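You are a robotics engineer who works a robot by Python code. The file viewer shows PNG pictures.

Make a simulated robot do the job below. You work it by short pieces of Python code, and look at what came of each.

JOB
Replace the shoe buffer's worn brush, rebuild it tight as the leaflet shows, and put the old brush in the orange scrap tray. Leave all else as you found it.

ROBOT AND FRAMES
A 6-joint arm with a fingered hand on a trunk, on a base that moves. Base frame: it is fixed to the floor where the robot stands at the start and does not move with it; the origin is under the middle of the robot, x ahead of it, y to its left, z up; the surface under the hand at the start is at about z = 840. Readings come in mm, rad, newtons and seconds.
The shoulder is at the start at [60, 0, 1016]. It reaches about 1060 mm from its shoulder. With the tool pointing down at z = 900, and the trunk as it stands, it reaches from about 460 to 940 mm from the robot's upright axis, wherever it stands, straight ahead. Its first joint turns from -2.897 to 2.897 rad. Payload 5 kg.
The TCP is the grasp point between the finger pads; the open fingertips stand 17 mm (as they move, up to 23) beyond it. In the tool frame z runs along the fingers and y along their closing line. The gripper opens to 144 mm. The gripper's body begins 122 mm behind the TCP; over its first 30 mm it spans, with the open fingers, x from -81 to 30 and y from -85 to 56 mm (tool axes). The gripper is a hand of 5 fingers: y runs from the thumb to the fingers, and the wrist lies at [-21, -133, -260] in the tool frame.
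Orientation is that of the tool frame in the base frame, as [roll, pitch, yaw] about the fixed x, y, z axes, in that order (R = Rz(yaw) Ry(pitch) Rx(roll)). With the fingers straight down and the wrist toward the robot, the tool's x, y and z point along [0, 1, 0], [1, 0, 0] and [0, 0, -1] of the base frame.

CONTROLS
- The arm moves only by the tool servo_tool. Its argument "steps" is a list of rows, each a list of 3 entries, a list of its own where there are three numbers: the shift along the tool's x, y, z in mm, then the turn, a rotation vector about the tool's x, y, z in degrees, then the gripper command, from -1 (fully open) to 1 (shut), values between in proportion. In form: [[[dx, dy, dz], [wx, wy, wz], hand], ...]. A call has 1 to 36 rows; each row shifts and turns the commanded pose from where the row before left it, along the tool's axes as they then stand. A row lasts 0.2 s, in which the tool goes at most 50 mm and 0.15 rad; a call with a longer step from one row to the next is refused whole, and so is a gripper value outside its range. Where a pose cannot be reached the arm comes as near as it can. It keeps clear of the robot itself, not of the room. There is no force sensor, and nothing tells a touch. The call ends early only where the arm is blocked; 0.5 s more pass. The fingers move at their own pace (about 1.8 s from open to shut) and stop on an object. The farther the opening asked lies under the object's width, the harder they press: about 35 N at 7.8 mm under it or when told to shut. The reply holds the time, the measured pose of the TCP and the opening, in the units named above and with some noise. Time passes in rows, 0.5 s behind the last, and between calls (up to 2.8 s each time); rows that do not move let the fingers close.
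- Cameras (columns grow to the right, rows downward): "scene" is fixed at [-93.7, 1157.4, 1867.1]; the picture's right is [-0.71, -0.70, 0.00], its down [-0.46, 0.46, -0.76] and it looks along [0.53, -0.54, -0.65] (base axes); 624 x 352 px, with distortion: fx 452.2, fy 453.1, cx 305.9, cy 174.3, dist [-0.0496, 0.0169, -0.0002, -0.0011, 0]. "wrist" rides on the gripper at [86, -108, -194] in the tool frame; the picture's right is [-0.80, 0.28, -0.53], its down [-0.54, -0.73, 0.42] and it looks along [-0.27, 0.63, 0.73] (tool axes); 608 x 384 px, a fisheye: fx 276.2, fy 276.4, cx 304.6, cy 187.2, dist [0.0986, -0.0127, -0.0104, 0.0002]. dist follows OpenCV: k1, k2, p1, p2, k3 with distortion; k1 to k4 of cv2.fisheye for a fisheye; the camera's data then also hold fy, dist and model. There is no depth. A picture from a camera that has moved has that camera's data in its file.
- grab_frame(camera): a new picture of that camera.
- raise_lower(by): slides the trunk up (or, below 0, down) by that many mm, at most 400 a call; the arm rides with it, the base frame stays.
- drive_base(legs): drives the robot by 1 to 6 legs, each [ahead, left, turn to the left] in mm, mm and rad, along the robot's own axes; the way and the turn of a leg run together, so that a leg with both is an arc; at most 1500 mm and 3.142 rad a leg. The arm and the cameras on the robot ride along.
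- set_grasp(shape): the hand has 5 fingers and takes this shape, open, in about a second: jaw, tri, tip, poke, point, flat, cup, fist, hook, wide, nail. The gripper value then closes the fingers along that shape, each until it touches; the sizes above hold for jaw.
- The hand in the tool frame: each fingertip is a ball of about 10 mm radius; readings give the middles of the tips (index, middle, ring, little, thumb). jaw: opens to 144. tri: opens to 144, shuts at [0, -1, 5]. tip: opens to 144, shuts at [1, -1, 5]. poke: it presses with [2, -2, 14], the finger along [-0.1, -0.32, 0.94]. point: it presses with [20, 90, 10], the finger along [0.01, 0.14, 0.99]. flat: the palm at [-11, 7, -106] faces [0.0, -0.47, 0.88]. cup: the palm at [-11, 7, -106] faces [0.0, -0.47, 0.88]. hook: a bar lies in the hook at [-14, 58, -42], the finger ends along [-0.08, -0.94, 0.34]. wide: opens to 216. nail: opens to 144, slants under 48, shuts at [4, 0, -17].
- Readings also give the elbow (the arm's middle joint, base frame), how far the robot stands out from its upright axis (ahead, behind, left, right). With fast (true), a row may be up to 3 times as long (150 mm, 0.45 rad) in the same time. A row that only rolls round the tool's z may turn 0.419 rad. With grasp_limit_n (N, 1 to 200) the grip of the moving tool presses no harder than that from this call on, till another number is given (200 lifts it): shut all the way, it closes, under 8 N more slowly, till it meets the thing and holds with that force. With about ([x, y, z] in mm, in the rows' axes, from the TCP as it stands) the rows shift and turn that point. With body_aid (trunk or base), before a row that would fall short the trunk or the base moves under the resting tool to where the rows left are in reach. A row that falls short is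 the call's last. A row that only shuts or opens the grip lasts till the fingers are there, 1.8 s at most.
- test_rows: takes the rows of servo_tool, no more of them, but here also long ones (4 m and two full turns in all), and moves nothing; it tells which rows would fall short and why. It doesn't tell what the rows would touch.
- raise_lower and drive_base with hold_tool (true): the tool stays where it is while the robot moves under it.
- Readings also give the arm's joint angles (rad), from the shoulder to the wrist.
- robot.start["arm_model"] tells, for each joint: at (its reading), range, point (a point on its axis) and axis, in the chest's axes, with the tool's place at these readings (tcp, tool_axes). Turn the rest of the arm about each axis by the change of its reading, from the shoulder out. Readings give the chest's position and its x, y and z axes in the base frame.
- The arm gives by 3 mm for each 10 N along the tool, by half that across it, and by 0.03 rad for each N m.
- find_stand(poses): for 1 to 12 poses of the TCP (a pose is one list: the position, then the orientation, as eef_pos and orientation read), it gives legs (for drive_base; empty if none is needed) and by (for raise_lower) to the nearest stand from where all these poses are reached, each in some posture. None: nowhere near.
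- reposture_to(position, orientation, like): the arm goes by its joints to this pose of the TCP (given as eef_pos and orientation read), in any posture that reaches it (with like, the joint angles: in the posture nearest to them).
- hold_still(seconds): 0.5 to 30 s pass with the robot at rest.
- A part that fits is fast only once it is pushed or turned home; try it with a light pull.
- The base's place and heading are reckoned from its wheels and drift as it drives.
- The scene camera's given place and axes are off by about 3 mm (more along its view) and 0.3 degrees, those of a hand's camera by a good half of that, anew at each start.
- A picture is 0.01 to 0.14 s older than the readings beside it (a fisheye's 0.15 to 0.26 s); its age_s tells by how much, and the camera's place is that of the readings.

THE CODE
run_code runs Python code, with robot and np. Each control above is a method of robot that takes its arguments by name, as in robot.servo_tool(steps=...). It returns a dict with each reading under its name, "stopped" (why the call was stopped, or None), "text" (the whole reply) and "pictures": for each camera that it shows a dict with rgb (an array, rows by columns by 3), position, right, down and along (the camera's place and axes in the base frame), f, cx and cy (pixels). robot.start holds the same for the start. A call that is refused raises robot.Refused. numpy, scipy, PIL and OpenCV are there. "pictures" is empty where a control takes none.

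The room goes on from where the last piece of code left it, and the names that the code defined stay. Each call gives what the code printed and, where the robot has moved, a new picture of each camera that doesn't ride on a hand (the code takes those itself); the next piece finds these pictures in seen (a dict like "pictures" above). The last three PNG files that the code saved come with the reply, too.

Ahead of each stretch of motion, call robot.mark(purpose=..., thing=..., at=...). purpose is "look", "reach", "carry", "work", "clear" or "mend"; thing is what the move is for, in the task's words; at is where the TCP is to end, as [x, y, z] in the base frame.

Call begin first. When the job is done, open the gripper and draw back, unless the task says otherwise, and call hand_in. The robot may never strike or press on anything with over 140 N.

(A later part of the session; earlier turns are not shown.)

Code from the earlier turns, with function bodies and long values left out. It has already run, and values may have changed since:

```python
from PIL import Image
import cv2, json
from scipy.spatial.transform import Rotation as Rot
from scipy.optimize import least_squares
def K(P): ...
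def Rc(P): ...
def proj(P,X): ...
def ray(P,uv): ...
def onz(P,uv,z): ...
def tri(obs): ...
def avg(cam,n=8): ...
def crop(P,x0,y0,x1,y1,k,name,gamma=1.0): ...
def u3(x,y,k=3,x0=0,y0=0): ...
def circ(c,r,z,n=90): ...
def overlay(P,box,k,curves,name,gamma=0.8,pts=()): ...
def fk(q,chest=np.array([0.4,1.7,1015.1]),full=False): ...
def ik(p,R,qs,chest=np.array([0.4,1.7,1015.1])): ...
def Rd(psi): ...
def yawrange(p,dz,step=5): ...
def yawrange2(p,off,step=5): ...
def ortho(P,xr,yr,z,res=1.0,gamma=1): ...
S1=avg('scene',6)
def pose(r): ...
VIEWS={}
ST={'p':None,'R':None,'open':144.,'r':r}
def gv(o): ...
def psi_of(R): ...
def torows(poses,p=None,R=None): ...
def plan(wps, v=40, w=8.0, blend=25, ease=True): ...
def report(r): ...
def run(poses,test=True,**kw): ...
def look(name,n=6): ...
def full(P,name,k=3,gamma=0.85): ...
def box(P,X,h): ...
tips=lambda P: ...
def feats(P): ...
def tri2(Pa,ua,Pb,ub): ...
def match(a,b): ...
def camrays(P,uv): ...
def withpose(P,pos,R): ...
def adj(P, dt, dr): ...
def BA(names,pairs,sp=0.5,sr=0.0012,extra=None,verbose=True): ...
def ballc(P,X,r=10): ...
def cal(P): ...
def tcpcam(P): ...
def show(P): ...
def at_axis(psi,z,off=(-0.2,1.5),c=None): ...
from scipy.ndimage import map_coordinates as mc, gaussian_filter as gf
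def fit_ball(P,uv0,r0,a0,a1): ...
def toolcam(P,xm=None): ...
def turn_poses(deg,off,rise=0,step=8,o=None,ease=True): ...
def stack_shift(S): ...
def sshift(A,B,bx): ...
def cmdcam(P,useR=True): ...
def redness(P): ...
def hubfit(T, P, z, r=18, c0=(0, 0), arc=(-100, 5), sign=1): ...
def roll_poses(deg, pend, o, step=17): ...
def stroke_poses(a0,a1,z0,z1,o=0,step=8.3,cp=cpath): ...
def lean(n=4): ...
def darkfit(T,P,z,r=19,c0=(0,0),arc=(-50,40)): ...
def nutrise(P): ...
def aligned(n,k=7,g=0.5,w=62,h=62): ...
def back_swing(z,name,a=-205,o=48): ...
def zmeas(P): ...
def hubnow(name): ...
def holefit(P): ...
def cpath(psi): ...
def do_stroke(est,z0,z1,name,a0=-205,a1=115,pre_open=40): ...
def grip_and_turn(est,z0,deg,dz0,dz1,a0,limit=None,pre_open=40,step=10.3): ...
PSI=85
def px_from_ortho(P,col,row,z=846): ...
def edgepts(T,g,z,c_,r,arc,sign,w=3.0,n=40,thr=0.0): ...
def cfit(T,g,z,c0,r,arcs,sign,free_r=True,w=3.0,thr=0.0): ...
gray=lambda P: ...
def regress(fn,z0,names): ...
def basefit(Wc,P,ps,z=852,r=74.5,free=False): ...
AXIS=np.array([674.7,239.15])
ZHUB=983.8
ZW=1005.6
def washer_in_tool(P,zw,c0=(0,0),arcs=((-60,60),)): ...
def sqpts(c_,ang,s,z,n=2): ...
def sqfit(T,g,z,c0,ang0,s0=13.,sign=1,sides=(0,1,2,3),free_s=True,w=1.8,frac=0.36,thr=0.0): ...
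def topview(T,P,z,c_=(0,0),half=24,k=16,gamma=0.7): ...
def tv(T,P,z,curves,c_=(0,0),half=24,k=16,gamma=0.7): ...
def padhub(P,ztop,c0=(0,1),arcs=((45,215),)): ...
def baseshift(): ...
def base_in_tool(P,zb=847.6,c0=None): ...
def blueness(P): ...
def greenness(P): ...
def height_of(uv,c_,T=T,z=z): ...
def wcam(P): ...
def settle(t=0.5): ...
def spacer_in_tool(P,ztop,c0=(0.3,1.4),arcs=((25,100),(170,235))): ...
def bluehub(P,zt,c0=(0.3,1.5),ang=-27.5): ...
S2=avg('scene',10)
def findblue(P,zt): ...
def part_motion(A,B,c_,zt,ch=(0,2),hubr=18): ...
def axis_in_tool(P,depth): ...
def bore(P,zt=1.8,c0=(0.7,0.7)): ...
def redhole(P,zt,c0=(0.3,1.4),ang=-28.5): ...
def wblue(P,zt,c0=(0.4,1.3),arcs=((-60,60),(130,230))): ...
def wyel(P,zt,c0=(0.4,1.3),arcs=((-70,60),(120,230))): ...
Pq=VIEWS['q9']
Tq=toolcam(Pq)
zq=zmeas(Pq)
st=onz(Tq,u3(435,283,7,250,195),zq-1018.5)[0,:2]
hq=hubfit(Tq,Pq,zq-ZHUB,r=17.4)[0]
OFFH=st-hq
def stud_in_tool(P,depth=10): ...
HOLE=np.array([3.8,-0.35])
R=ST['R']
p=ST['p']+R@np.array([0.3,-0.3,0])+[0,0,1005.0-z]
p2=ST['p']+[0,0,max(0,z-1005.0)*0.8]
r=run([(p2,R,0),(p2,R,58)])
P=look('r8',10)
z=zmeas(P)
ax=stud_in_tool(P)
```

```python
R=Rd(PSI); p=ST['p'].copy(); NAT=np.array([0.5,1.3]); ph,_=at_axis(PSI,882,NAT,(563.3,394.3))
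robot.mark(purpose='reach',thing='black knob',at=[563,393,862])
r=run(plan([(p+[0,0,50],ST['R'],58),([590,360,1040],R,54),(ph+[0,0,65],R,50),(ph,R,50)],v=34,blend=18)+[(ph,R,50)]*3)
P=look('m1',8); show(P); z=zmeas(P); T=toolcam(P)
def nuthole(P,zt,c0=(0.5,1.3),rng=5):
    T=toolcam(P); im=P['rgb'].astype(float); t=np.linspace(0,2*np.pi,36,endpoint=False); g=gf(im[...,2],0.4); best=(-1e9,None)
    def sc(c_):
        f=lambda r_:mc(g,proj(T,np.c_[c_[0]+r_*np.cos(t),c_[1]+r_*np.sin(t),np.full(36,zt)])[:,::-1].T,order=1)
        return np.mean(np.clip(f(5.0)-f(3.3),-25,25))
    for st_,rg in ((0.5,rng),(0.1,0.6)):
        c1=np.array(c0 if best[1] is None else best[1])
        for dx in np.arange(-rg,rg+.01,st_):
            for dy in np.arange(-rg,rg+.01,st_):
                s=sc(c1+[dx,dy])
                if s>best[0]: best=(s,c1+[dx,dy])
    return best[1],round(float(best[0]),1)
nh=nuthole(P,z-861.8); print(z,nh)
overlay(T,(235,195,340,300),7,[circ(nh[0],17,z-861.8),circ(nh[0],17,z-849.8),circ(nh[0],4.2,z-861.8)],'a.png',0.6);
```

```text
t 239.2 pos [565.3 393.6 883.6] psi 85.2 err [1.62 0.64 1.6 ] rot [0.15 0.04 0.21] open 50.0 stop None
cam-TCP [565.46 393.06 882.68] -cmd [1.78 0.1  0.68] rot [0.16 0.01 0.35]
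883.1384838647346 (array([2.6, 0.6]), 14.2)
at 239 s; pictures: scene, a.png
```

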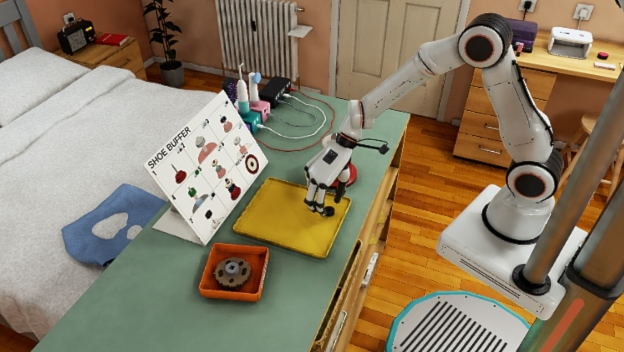

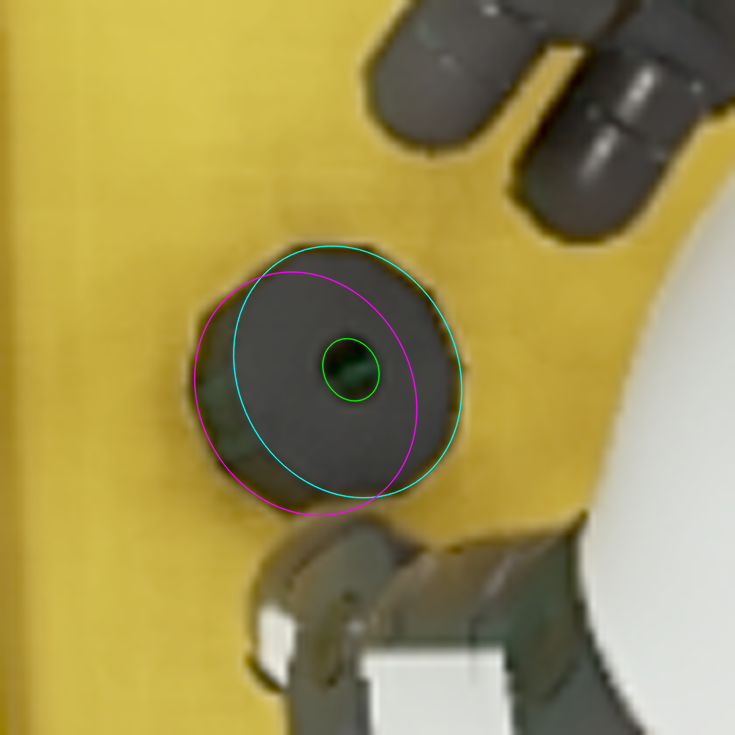

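```python
R=ST['R']; dxy=R@np.r_[0.6*(nh[0]-NAT),0]; p=ST['p']+dxy+[0,0,862.0-z]
r=run([(p-dxy*k+[0,0,d],R,48) for k,d in ((.6,16),(.2,10),(0,4),(0,0.7),(0,0),(0,0))])
P=look('m2',8); z=zmeas(P); nh=nuthole(P,z-861.8); print(z,nh,r['fingertips'])
assert np.linalg.norm(nh[0]-NAT)<3.5
p=ST['p']+R@np.r_[0.6*(nh[0]-NAT),0]+[0,0,np.clip(862.0-z,-1.5,1.5)*0.8]
r=run([(p,R,41),(p,R,0),(p,R,0)],grasp_limit_n=24); print(r['fingertips'])
P=look('m3',8); z=zmeas(P); print(z,nuthole(P,z-861.8))
Image.fromarray(np.hstack([crop(VIEWS[n],260,200,340,290,8,None,0.5) for n in ('m2','m3')])).save('a.png')
```

```text
t 240.5 pos [561.5 391.7 861. ] psi 85.2 err [-0.89 -0.95  0.14] rot [0.15 0.04 0.21] open 48.0 stop None
860.729256822296 (array([0.2, 1.2]), 15.1) [[11.4, 33.7, 5.8], [-13.9, 34.1, 6.7], [-35.0, -10.3, -79.0], [-52.2, -12.2, -86.9], [0.2, -34.4, 4.2]]
t 242.4 pos [562.6 392.4 863.2] psi 85.2 err [ 0.03 -0.18  1.32] rot [0.15 0.04 0.21] open 27.5 stop None
[[13.5, 22.4, 6.1], [-13.2, 20.4, 4.5], [-35.0, -9.7, -84.3], [-50.7, -10.3, -92.6], [1.5, -24.0, 2.7]]
863.1153077691168 (array([0.3, 1. ]), 9.9)
at 242 s; pictures: scene, a.png
```

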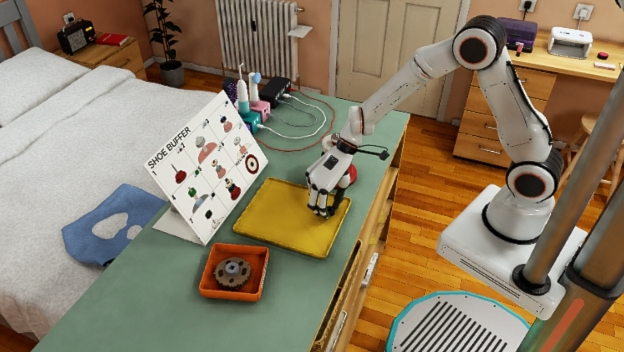

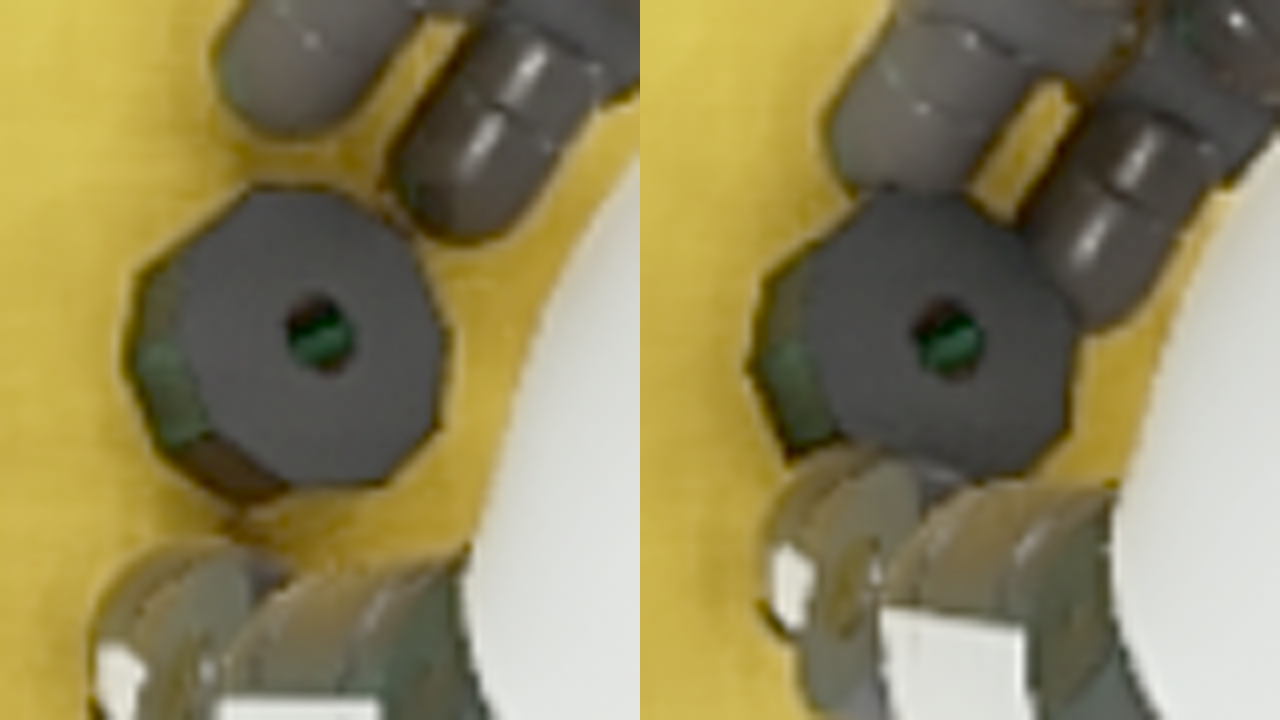

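```python
HOLE=np.array([0.6,0.65]); ZN=0.6; PST=114; R=Rd(PST); p=ST['p'].copy(); ph,_=at_axis(PST,1043,HOLE,AXIS-[0.5,0])
robot.mark(purpose='carry',thing='black knob onto the stud',at=[675,238,1027])
r=run(plan([(p+[0,0,20],ST['R'],0),(p+[5,-5,135],Rd(92),0),([640,320,1062],Rd(106),0),(ph+[0,0,19],R,0),(ph,R,0)],v=32,blend=22)+[(ph,R,0)]*3)
P=look('m4',12); show(P); z=zmeas(P); T=toolcam(P); ax=stud_in_tool(P,20); nh=nuthole(P,ZN,rng=2); print(z,ax,nh,r['fingertips'],r['joint angles'])
a=overlay(T,(245,200,335,290),8,[circ(nh[0],17,ZN),circ(nh[0],17,ZN+13),circ(nh[0],4.2,ZN),circ(ax,3.7,z-1018.5),circ(ax,20.7,z-ZW)],None,0.55)
Image.fromarray(np.hstack([a,crop(P,245,200,335,290,8,None,0.5)])).save('a.png')
```

```text
t 245.7 pos [ 676.1  238.1 1042. ] psi 114.2 err [ 1.09 -0.7  -1.  ] rot [ 0.06 -0.22  0.21] open 25.7 stop None
cam-TCP [ 676.86  237.14 1042.58] -cmd [ 1.85 -1.66 -0.42] rot [-0.03 -0.05  0.24]
   by base [1.32 0.41] by hub [1.55 1.18] (23, 0.18)
1042.2888503950307 [1.44 0.79] (array([1.2, 0.6]), 11.5) [[11.6, 21.7, 4.6], [-13.8, 21.3, 6.4], [-35.9, -6.0, -92.8], [-52.4, -8.1, -100.2], [0.9, -25.7, 4.4]] [0.038, 0.654, 0.0, 1.248, -0.042, 1.899, -2.745]
at 246 s; pictures: scene, a.png
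```

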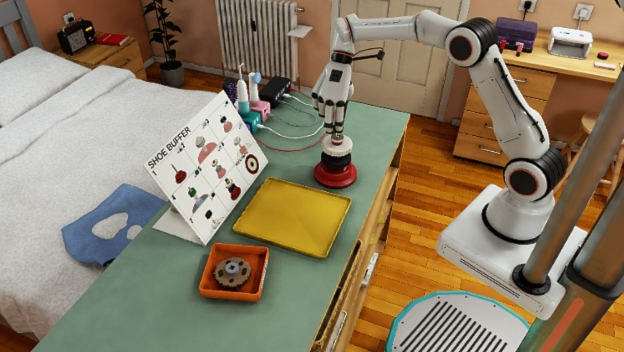

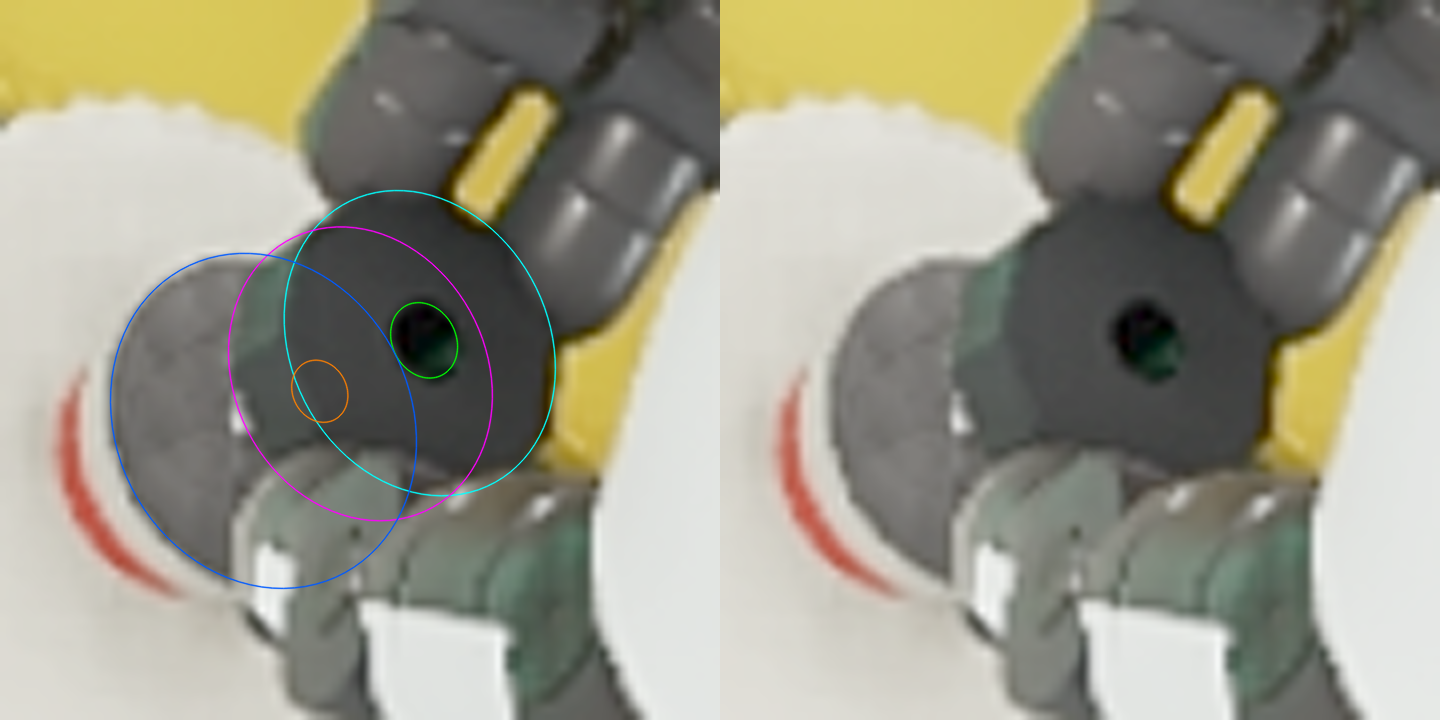

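```python
HOLE=np.array([1.05,0.6]); R=ST['R']; p=ST['p']+[0,0,1036.0-z]
r=run([(p+[0,0,d],R,0) for d in (4,1.5,0,0)])
P=look('m5',10); z=zmeas(P); ax=stud_in_tool(P,15); print(z,ax-HOLE,nuthole(P,ZN,rng=2))
assert np.linalg.norm(ax-HOLE)<1.3
p=ST['p']+R@np.r_[0.6*(ax-HOLE),0]+[0,0,1027.5-z]
r=run([(p+[0,0,d],R,0) for d in (7.5,6,4.5,3,1.5,0,0)])
P=look('m6',10); z=zmeas(P); ax=stud_in_tool(P,10); print(z,ax-HOLE,nuthole(P,ZN,rng=3),r['fingertips']); S=baseshift()
Image.fromarray(np.hstack([crop(VIEWS[n],250,200,335,285,8,None,0.5) for n in ('m5','m6')])).save('a.png')
```

```text
t 246.8 pos [ 677.7  238.2 1036.9] psi 114.2 err [ 2.69 -0.6   0.19] rot [ 0.06 -0.22  0.21] open 25.7 stop None
   by base [1.79 0.61] by hub [2.48 1.26] (24, 0.2)
1036.598861964773 [1.09 0.33] (array([1. , 0.5]), 12.0)
t 248.3 pos [ 674.4  238.8 1028.3] psi 114.2 err [0.06 0.08 0.69] rot [ 0.06 -0.22  0.21] open 25.7 stop None
   by base [ 0.57 -1.34] by hub [ 1.39 -0.73] (24, 0.17)
1027.650182473073 [-0.07 -1.63] (array([1.2, 0.4]), 12.1) [[11.6, 21.7, 4.6], [-13.8, 21.3, 6.4], [-35.9, -6.0, -92.8], [-52.4, -8.1, -100.2], [0.9, -25.7, 4.4]]
base shift px [-0.02  0.01]
at 248 s; pictures: scene, a.png
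```

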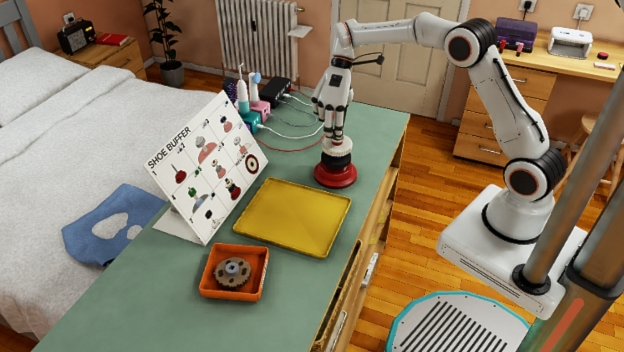

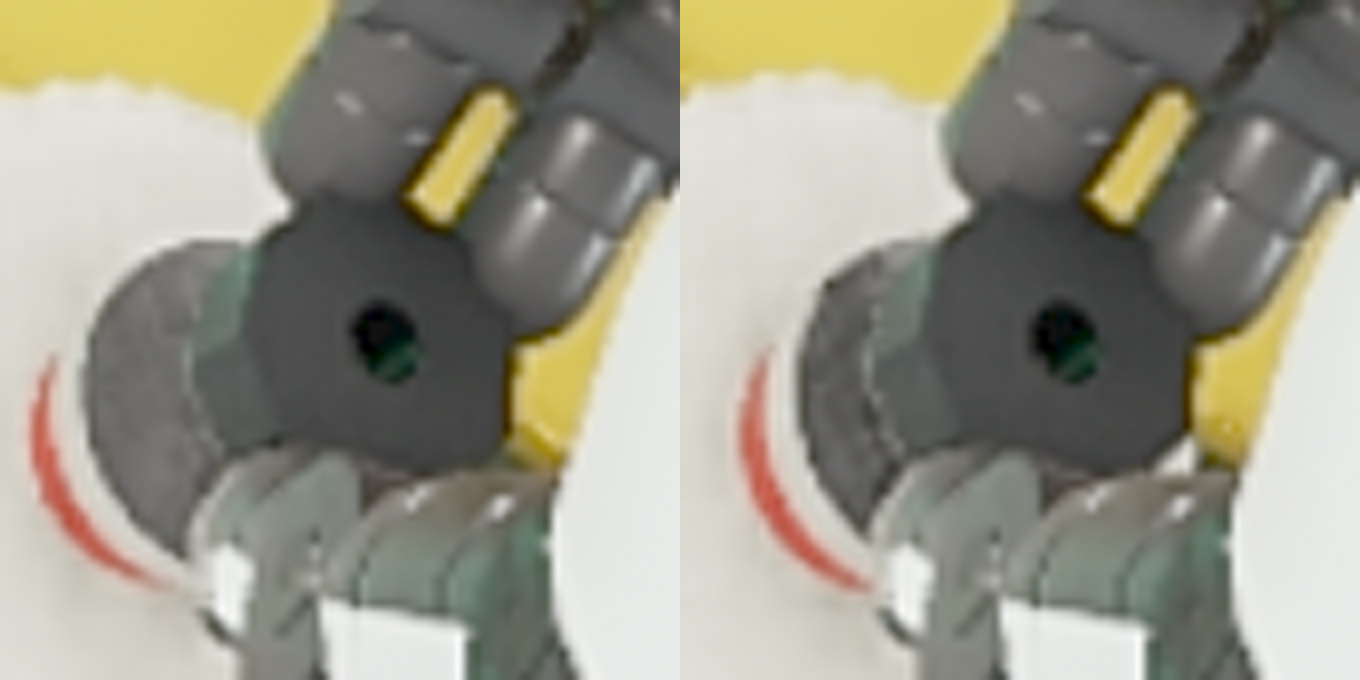

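```python
robot.mark(purpose='work',thing='screw the black knob tight',at=[675,238,1022])
R=ST['R']; p=ST['p']+R@np.array([0,-0.9,3.0])
r=run([((ST['p']+p)/2,R,0),(p,R,0),(p,R,0),(p,R,0)])
P=look('m7',10); z=zmeas(P); ax=stud_in_tool(P,10); print(z,ax-HOLE,nuthole(P,ZN,rng=3),r['fingertips']); S=baseshift()
print('image shift of hub',sshift(VIEWS['m6'],P,(255,240,268,270)),'of nut',sshift(VIEWS['m6'],P,(290,234,308,251)))
Image.fromarray(np.hstack([crop(VIEWS[n],250,200,335,285,8,None,0.5) for n in ('k16','m7')])).save('a.png')
```

```text
t 249.3 pos [ 675.3  239.3 1027.7] psi 114.2 err [0.6  1.4  3.09] rot [ 0.13 -0.07  0.21] open 25.4 stop None
   by base [ 1.16 -0.46] by hub [1.07 0.73] (25, 0.18)
1027.5654129059246 [ 0.06 -0.47] (array([0.4, 0.6]), 12.4) [[12.9, 22.1, 4.9], [-13.3, 21.4, 5.3], [-35.9, -6.0, -92.8], [-52.4, -8.1, -100.2], [0.9, -24.1, 3.7]]
base shift px [-0.02  0.02]
image shift of hub [ 1.15 -1.22] of nut [0.58 0.13]
at 249 s; pictures: scene, a.png
```

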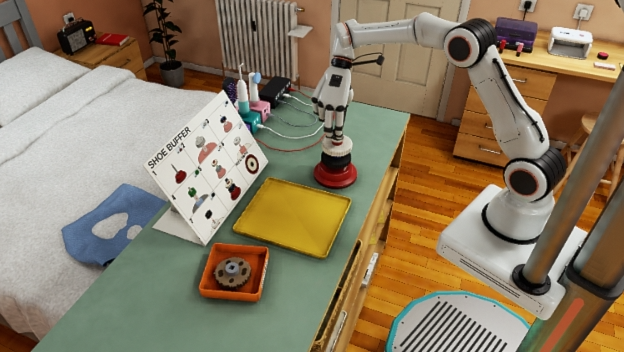

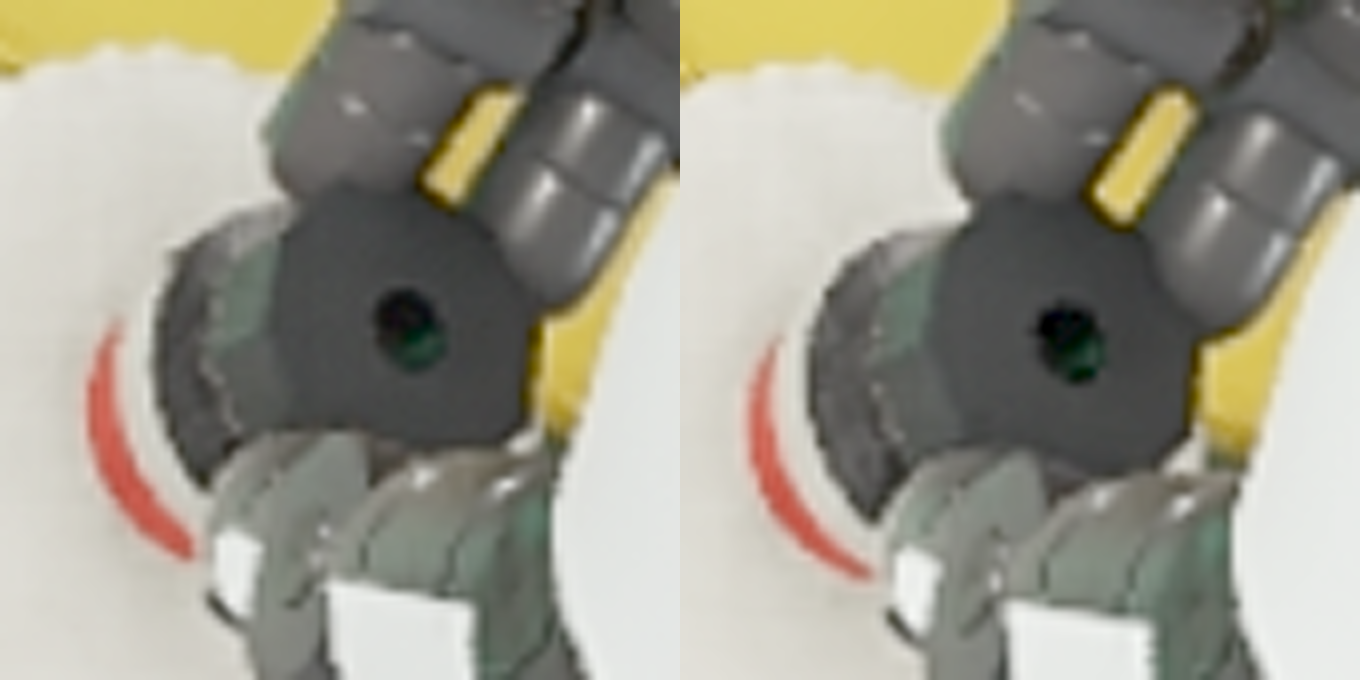

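```python
NAT=np.array([0.7,0.6])
def turn_rows(deg,dz0=0,dz1=0,step=10.3):
    n=int(np.ceil((abs(deg)-10)/step)); w=np.r_[5,np.full(n,(abs(deg)-10)/n),5]*np.sign(deg)
    return [[[0,0,-dz0 if i==0 else (-dz1 if i==len(w)-1 else 0)],[0,0,float(-a)],1.0] for i,a in enumerate(w)]
def do_rows(rows,ab,**kw):
    t=robot.test_rows(steps=rows)
    if 'every row is in reach' not in t['text']: print(t['text']); raise RuntimeError
    ab=np.r_[ab,0]; r=robot.servo_tool(steps=rows,about=list(map(float,ab)),**kw)
    q=ST['p']+ST['R']@ab; R=ST['R']
    for d,w,g in rows: q=q+R@np.array(d,float); R=R@Rot.from_rotvec(np.radians(w)).as_matrix()
    ST['p'],ST['R'],ST['open'],ST['r']=q-R@ab,R,72*(1-rows[-1][2]),r; report(r); return r
def nuttop(P):
    T=toolcam(P); z=zmeas(P); ax=axis_in_tool(P,10); h=hubfit(T,P,z-ZHUB,r=17.4,c0=ax,arc=(-85,10))[0]; g=gf(P['rgb'].astype(float)[...,2],0.5); best=(-1e9,)
    t=np.linspace(0,2*np.pi,40,endpoint=False)
    for zt_ in np.arange(1017,1034,0.1):
        for s in np.arange(-1.2,1.21,0.3):
            c_=h+s*np.array([0.78,0.62]); f=lambda r_:mc(g,proj(T,np.c_[c_[0]+r_*np.cos(t),c_[1]+r_*np.sin(t),np.full(40,z-zt_)])[:,::-1].T,order=1)
            v=np.mean(np.clip(f(5.0)-f(3.3),-15,15))
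            if v>best[0]: best=(round(float(v),1),round(float(zt_),1),round(float(s),1))
    return best[1],best[0],best[2]
print([(n,nuttop(VIEWS[n])) for n in ('k6','k7','k10','k12','k15','k16','k17','m6','m7')])
r=do_rows(turn_rows(-318,0,-0.7)+[[[0,0,0],[0,0,0],1.0]],NAT); TT=318
P=look('t1',8); z=zmeas(P); print(z,nuttop(P),axis_in_tool(P,5),r['fingertips']); S=baseshift()
crop(P,250,200,335,285,7,'a.png',0.5);
```

```text
[('k6', (1024.0, 9.6, -0.6)), ('k7', (1023.3, 12.0, -0.6)), ('k10', (1024.5, 9.0, -0.6)), ('k12', (1025.4, 10.9, -0.6)), ('k15', (1026.0, 14.0, 0.6)), ('k16', (1027.8, 10.3, -0.6)), ('k17', (1026.5, 14.3, 0.9)), ('m6', (1030.0, 11.7, 0.6)), ('m7', (1028.9, 11.9, -0.6))]
t 256.4 pos [ 674.8  238.2 1026.1] psi 155.9 err [ 0.15 -0.35  2.19] rot [-0.26  0.4  -0.13] open 25.4 stop None
1026.4975771708919 (1027.5, 14.0, 0.6) [ 0.02 -1.01] [[12.2, 22.3, 4.9], [-13.3, 20.5, 5.8], [-35.9, -6.0, -92.8], [-52.4, -8.1, -100.2], [-0.6, -23.5, 3.4]]
base shift px [-0.03  0.02]
at 256 s; pictures: scene, a.png
```

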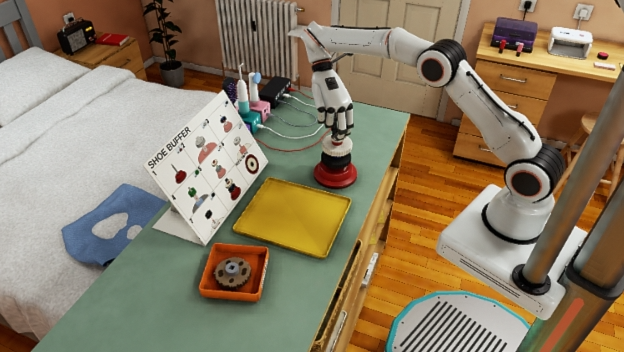

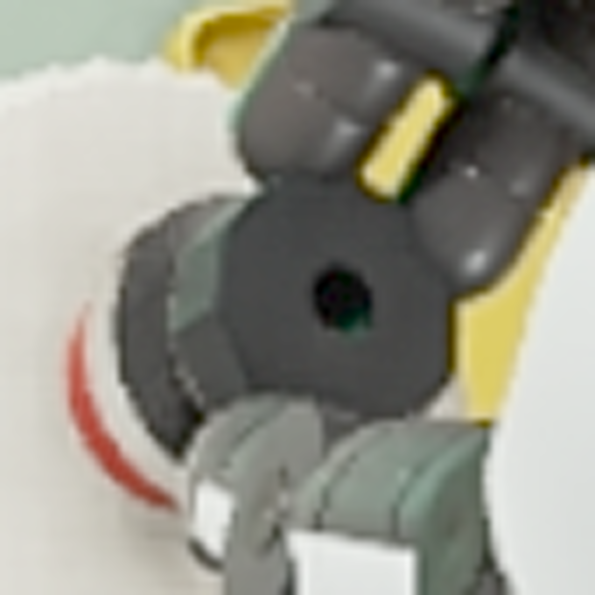

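```python
def swing_to(a_from,a_to,ztcp,name,o=48):
    z=zmeas(VIEWS[list(VIEWS)[-1]])
    p,R=at_axis(a_to,ztcp,NAT,AXIS); p[:2]=(ST['p']+ST['R']@np.r_[NAT,0]-R@np.r_[NAT,0])[:2]
    r=run([(ST['p'],ST['R'],o)]+roll_poses(a_to-a_from,p,o,step=15)+[(p,R,o)]*2)
    P=look(name,8); z=zmeas(P); ax=stud_in_tool(P,3); print(name,'z',round(z,1),'axis',ax,'nut top',nuttop(P)); return P,z,ax
P,z,ax=swing_to(-204,114,1026.0,'t2')
def aligned2(n,k=7,g=0.5,w=66,h=62):
    Q=VIEWS[n]; T=toolcam(Q); z=zmeas(Q)-ZHUB; h_=hubfit(T,Q,z,r=17.4,c0=axis_in_tool(Q,5),arc=(-85,10))[0]; u=proj(T,np.r_[h_,z])[0]
    M=np.float32([[k,0,-k*(u[0]-20)],[0,k,-k*(u[1]-38)]]); im=cv2.warpAffine((255*(Q['rgb']/255.)**g).astype(np.uint8),M,(w*k,h*k),flags=cv2.INTER_CUBIC)
    cv2.drawMarker(im,(int(k*39.5),int(k*27.5)),(255,0,0),cv2.MARKER_CROSS,130,1); return im
Image.fromarray(np.hstack([aligned2(n) for n in ('k7','k16','m7','t2')])).save('a.png')
```

```text
t 263.2 pos [ 675.1  238.4 1026.4] psi 113.9 err [0.4 0.5 0.4] rot [ 0.18 -0.04 -0.07] open 50.3 stop None
   by base [2.76 0.72] by hub [1.84 1.47] (24, 0.15)
t2 z 1026.4 axis [2.3 1.1] nut top (1027.6, 14.5, -0.9)
at 263 s; pictures: scene, a.png
```

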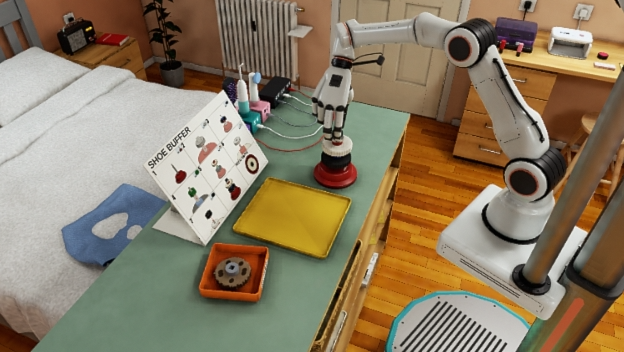

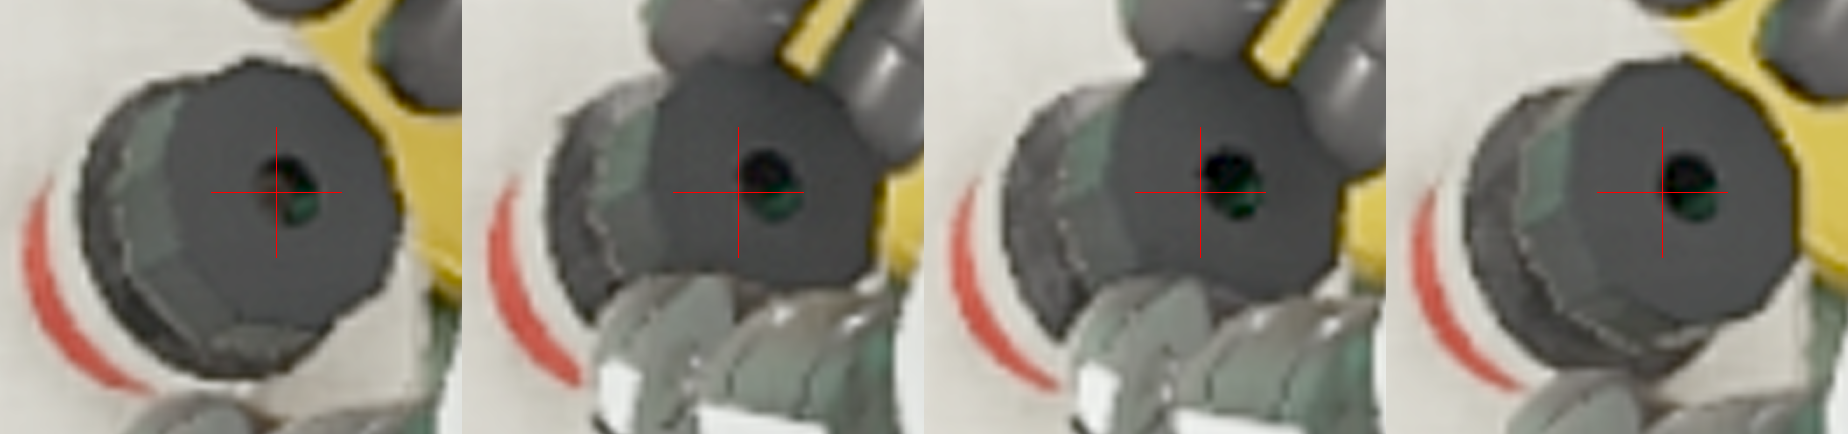

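```python
top=1026.0   # nut top in reading heights
def tighten(ax,z,ztcp,deg,dz1=-0.5,limit=24):
    d=np.r_[0.7*(ax-NAT),z-ztcp]
    rows=[[list(map(float,d)),[0,0,0],gv(41)],[[0,0,0],[0,0,0],1.0]]+turn_rows(-deg,-0.8,dz1)+[[[0,0,0],[0,0,0],1.0]]
    return do_rows(rows,NAT,grasp_limit_n=limit)
for k in range(2):
    r=tighten(ax,z,top-0.5,318); TT+=318; top-=1.3
    P=look('t%d'%(3+2*k),6); print(TT,zmeas(P),nuttop(P),axis_in_tool(P,5),r['fingertips'][:2],r['fingertips'][4]); S=baseshift()
    if r['stopped']: break
    ST['p'][2]=zmeas(P)-1.0
    P,z,ax=swing_to(-204,114,top-0.3,'t%d'%(4+2*k))
Image.fromarray(np.hstack([aligned2(n) for n in ('k7','t2','t4','t6')])).save('a.png')
```

```text
t 271.7 pos [ 673.8  236.6 1023. ] psi 155.9 err [ 0.32 -1.82 -0.76] rot [-0.35 -0.07 -0.13] open 25.9 stop None
636 1022.9230510355048 (1025.6, 12.4, -0.3) [-1.65 -0.3 ] [[12.4, 20.3, 5.5], [-12.9, 23.0, 4.9]] [-0.5, -24.0, 3.7]
base shift px [-0.03  0.02]
t 278.8 pos [ 675.   236.8 1027.4] psi 113.7 err [ 1.47 -0.96  3.  ] rot [ 0.11 -0.02 -0.3 ] open 48.6 stop None
   by base [0.94 1.4 ] by hub [0.42 2.51] (25, 0.18)
t4 z 1027.3 axis [0.68 1.96] nut top (1026.8, 14.6, -0.9)
t 287.1 pos [ 674.6  238.  1020.8] psi 155.8 err [ 1.49 -1.29  0.83] rot [-0.3   0.03 -0.25] open 25.9 stop None
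954 1021.1254174999153 (1024.7, 12.4, 0.6) [-1.49 -0.91] [[12.5, 20.3, 4.8], [-12.0, 22.9, 5.2]] [-0.8, -24.4, 4.0]
base shift px [-0.03  0.02]
t 294.4 pos [ 674.1  239.3 1026.3] psi 113.8 err [0.94 0.67 3.2 ] rot [ 0.13 -0.07 -0.25] open 48.4 stop None
   by base [ 0.03 -0.88] by hub [-0.17  0.82] (25, 0.18)
t6 z 1026.3 axis [-0.07 -0.03] nut top (1025.7, 14.1, -0.6)
at 294 s; pictures: scene, a.png
```

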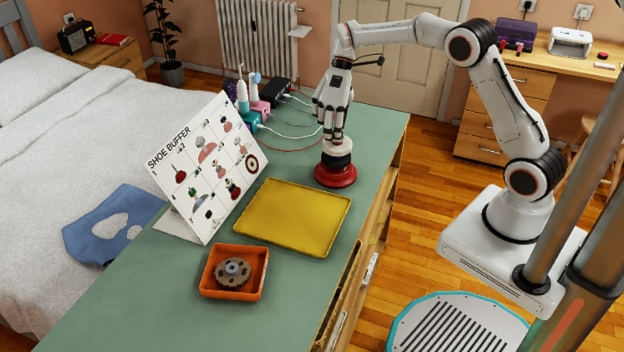

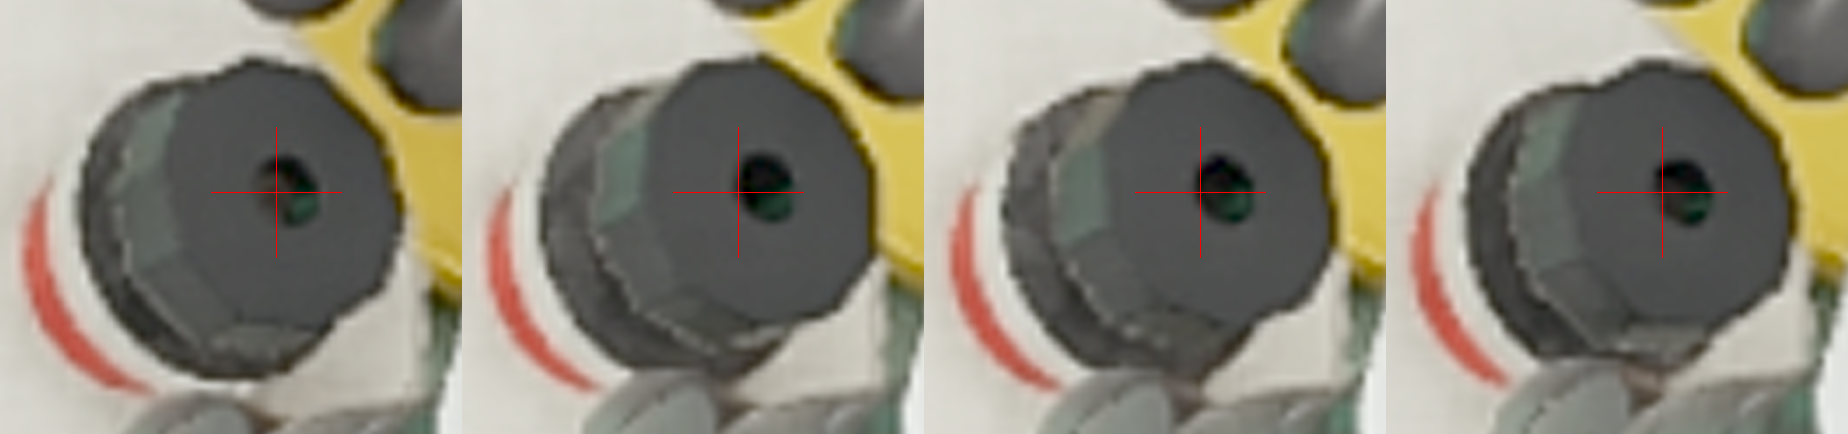

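```python
def nutphase(P,ztop,arcs=((50,275),)):
    T=toolcam(P); zt_=zmeas(P)-ztop; c_=nuthole(P,zt_,c0=axis_in_tool(P,0),rng=3)[0]; g=gray(P); A=[];Rr=[]
    for a0,a1 in arcs:
        for a in np.arange(a0,a1,2.):
            d=np.array([np.cos(np.radians(a)),np.sin(np.radians(a))]); s=np.linspace(14.5,19.5,51); u=proj(T,np.c_[c_+s[:,None]*d,np.full(51,zt_)])
            dv=np.gradient(gf(mc(g,[u[:,1],u[:,0]],order=3),3)); i=np.argmax(dv)
            if dv[i]>2.5 and 0<i<50: A.append(a); Rr.append(s[i])
    A=np.radians(A); Rr=np.array(Rr); M=np.c_[np.ones(len(A)),np.cos(A),np.sin(A),np.cos(10*A),np.sin(10*A)]
    s=least_squares(lambda v:M@v-Rr,[17,0,0,0,0],loss='soft_l1',f_scale=.15).x; ph=np.degrees(np.arctan2(s[4],s[3]))/10
    return round(float((psi_of(pose(P['r'])[1])+90-ph)%36),1),round(float(np.hypot(s[3],s[4])),2),len(A)
print([(n,nutphase(VIEWS[n],zt_)) for n,zt_ in (('t2',1026),('t4',1025),('t6',1024))],'expected step',(-318)%36)
ST['p'][2]=z
r=tighten(ax,z,top-0.5,318,limit=10); TT+=318; top-=1.1
P=look('t7',6); print(TT,zmeas(P),nuttop(P),axis_in_tool(P,5),r['fingertips'][:2],r['fingertips'][4]); S=baseshift()
print('label shift',sshift(S2,S,(343,164,353,173)))
Image.fromarray(np.hstack([crop(VIEWS[n],175,195,340,335,5,None,0.55) for n in ('t5','t7')])).save('a.png')
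```

```text
[('t2', (23.4, 0.25, 103)), ('t4', (34.4, 0.32, 97)), ('t6', (7.1, 0.39, 95))] expected step 6
t 302.9 pos [ 674.5  239.1 1020.7] psi 155.4 err [ 0.72 -0.   -0.9 ] rot [-0.13  0.54 -0.59] open 27.4 stop None
1272 1020.8925825856359 (1024.8, 9.4, 0.3) [ 0.61 -0.64] [[12.2, 22.7, 5.2], [-13.1, 20.6, 5.5]] [-0.6, -24.8, 3.9]
base shift px [-0.02  0.01]
label shift [-0.54  1.18]
at 303 s; pictures: scene, a.png
```

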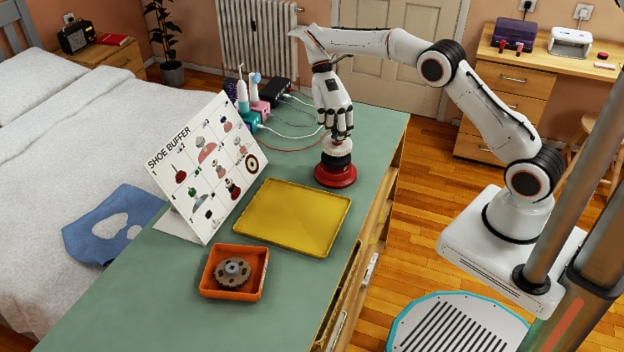

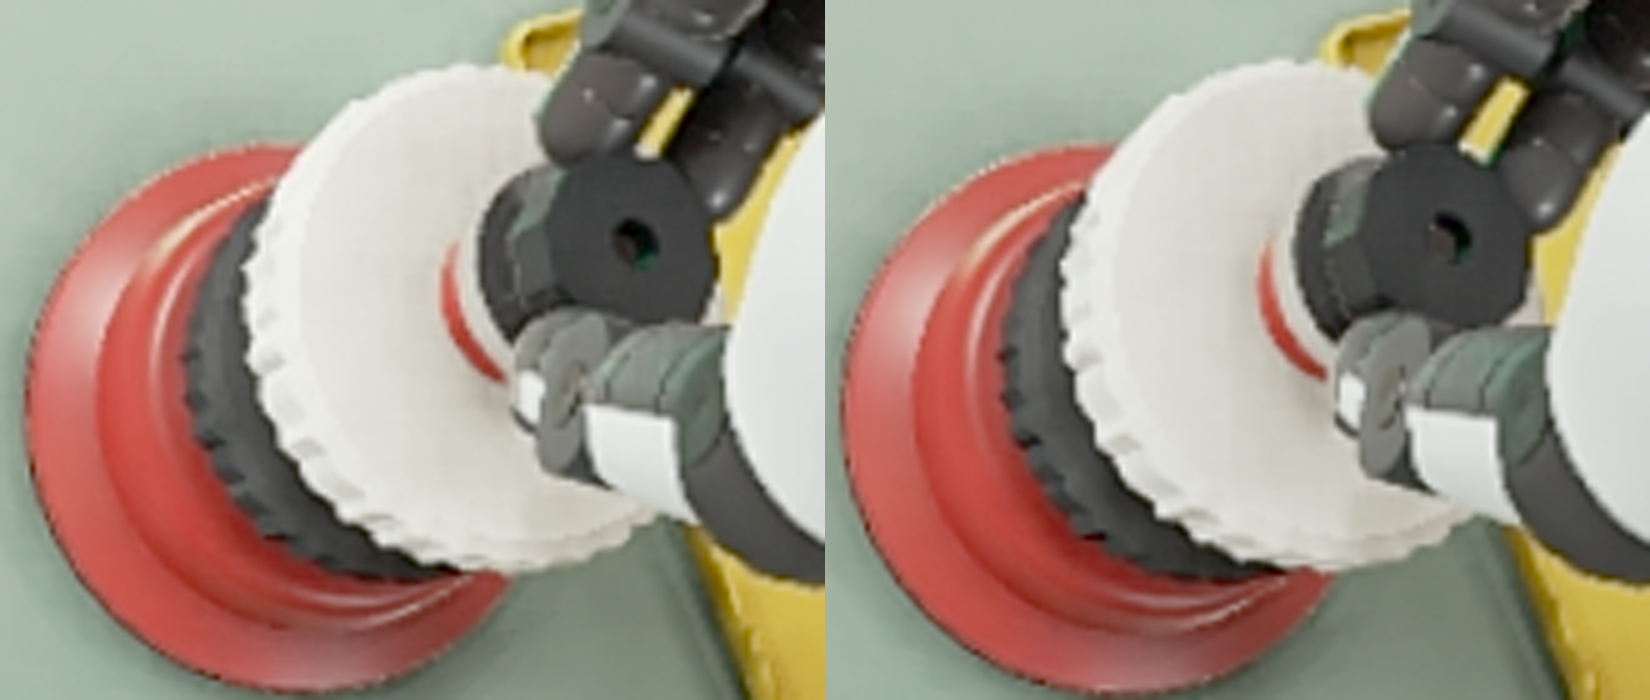

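```python
SREF=S
ST['p'][2]=zmeas(P)
P,z,ax=swing_to(-204,114,top-1.5,'t8'); print(nutphase(P,1023))
Image.fromarray(np.hstack([aligned2(n) for n in ('k7','t4','t6','t8')])).save('a.png')
```

```text
t 310.1 pos [ 674.9  238.6 1020.7] psi 113.6 err [ 1.07  0.16 -0.1 ] rot [ 0.08  0.04 -0.36] open 48.5 stop None
   by base [ 0.81 -0.21] by hub [0.67 1.35] (25, 0.2)
t8 z 1020.6 axis [0.74 0.57] nut top (1024.6, 10.7, -0.6)
(17.0, 0.39, 96)
at 310 s; pictures: scene, a.png
```

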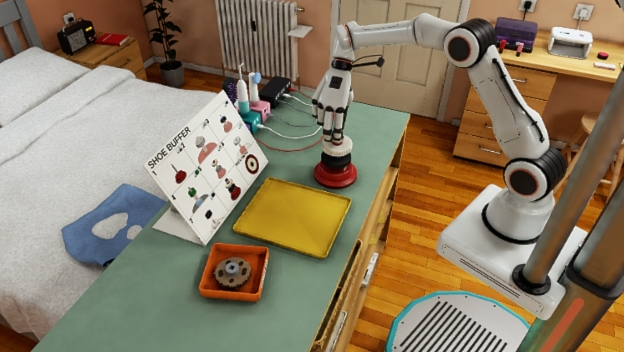

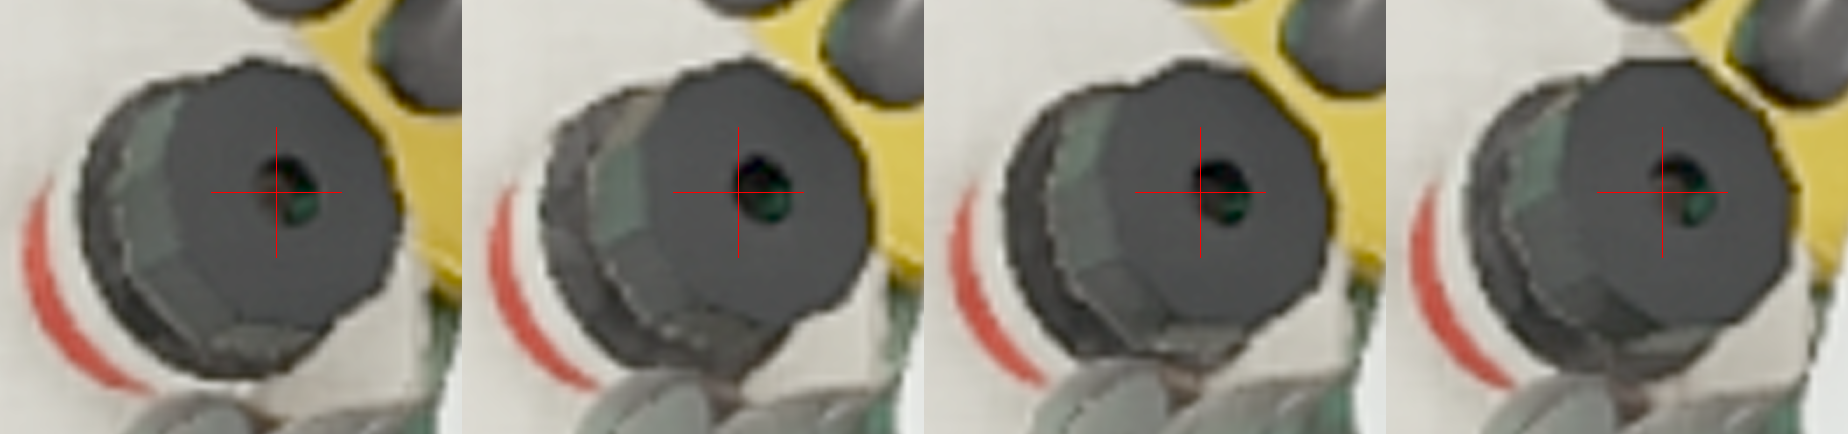

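```python
ST['p'][2]=z
r=tighten(ax,z,1021.3,130,dz1=0,limit=10); TT+=130
def status(name):
    P=look(name,8); Rm_=Rot.from_matrix([tcpcam(P)[1],pose(P['r'])[1]]).mean().as_matrix(); lag=Rot.from_matrix(Rm_@ST['R'].T).as_rotvec(degrees=True)[2]
    S=avg('scene',6); f=P['r']['fingertips']
    print(name,TT,'psi',round(psi_of(ST['R'])),'lag %.2f'%lag,'z %.1f'%zmeas(P),'axis',axis_in_tool(P,5),f[0],f[1],f[4],'base',sshift(S1,S,(310,170,362,192)),'label',sshift(SREF,S,(343,164,353,173)))
    return P
P=status('u1')
r=do_rows(turn_rows(-70)+[[[0,0,0],[0,0,0],1.0]],NAT); TT+=70; P=status('u2')
Image.fromarray(np.hstack([crop(VIEWS[n],262,205,332,280,8,None,0.45) for n in ('t8','u1','u2')])).save('a.png')
```

```text
t 315.3 pos [ 674.8  238.7 1019.5] psi -16.4 err [ 2.64  0.53 -1.  ] rot [ 0.1  -0.06 -0.43] open 26.9 stop None
u1 1402 psi -16 lag -0.39 z 1020.3 axis [0.79 0.92] [12.6, 22.9, 5.5] [-11.2, 23.4, 4.3] [0.4, -24.1, 4.4] base [0.01 0.01] label [-0.02  0.02]
t 317.2 pos [ 672.6  239.1 1019.7] psi -86.2 err [ 0.41 -0.13 -0.8 ] rot [-0.12 -0.41 -0.16] open 26.0 stop None
u2 1472 psi -86 lag -0.12 z 1020.0 axis [ 1.55 -0.51] [12.6, 22.9, 5.5] [-13.4, 22.6, 4.4] [0.6, -25.6, 4.6] base [0.01 0.01] label [-0.01  0.02]
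at 317 s; pictures: scene, a.png
```

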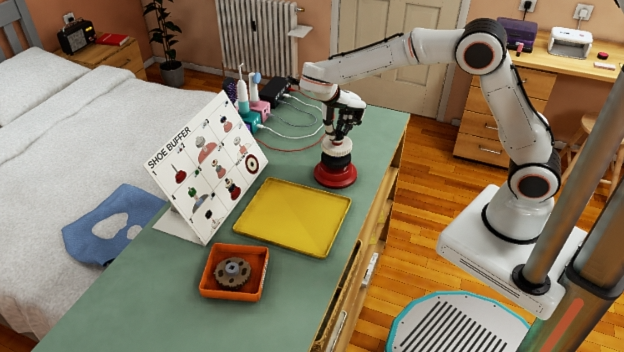

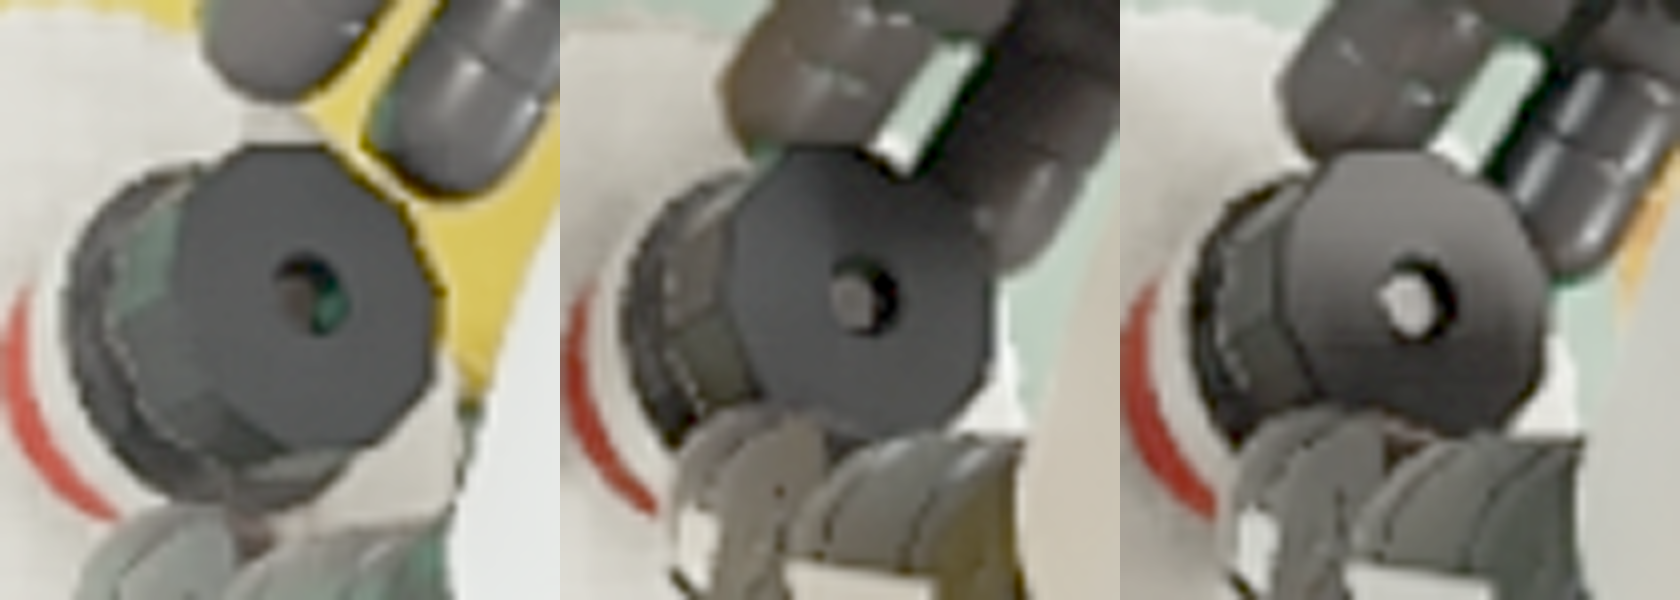

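```python
r=do_rows([[[0,0,0],[0,0,a],1.0] for a in (4,6,6,4,0)],NAT); TT+=20; P=status('u3')
Image.fromarray(np.hstack([aligned2(n,k=9,g=0.5,w=66,h=62) for n in ('k4','u2','u3')])).save('a.png')
```

```text
t 318.5 pos [ 672.3  239.2 1019.7] psi -106.4 err [-0.12 -0.25 -0.8 ] rot [-0.25  0.07 -0.44] open 25.8 stop None
u3 1492 psi -106 lag -0.40 z 1020.0 axis [ 1.3  -0.88] [12.6, 22.9, 5.5] [-13.2, 21.3, 5.5] [-0.7, -25.5, 4.4] base [0.   0.01] label [-0.01  0.02]
at 319 s; pictures: scene, a.png
```

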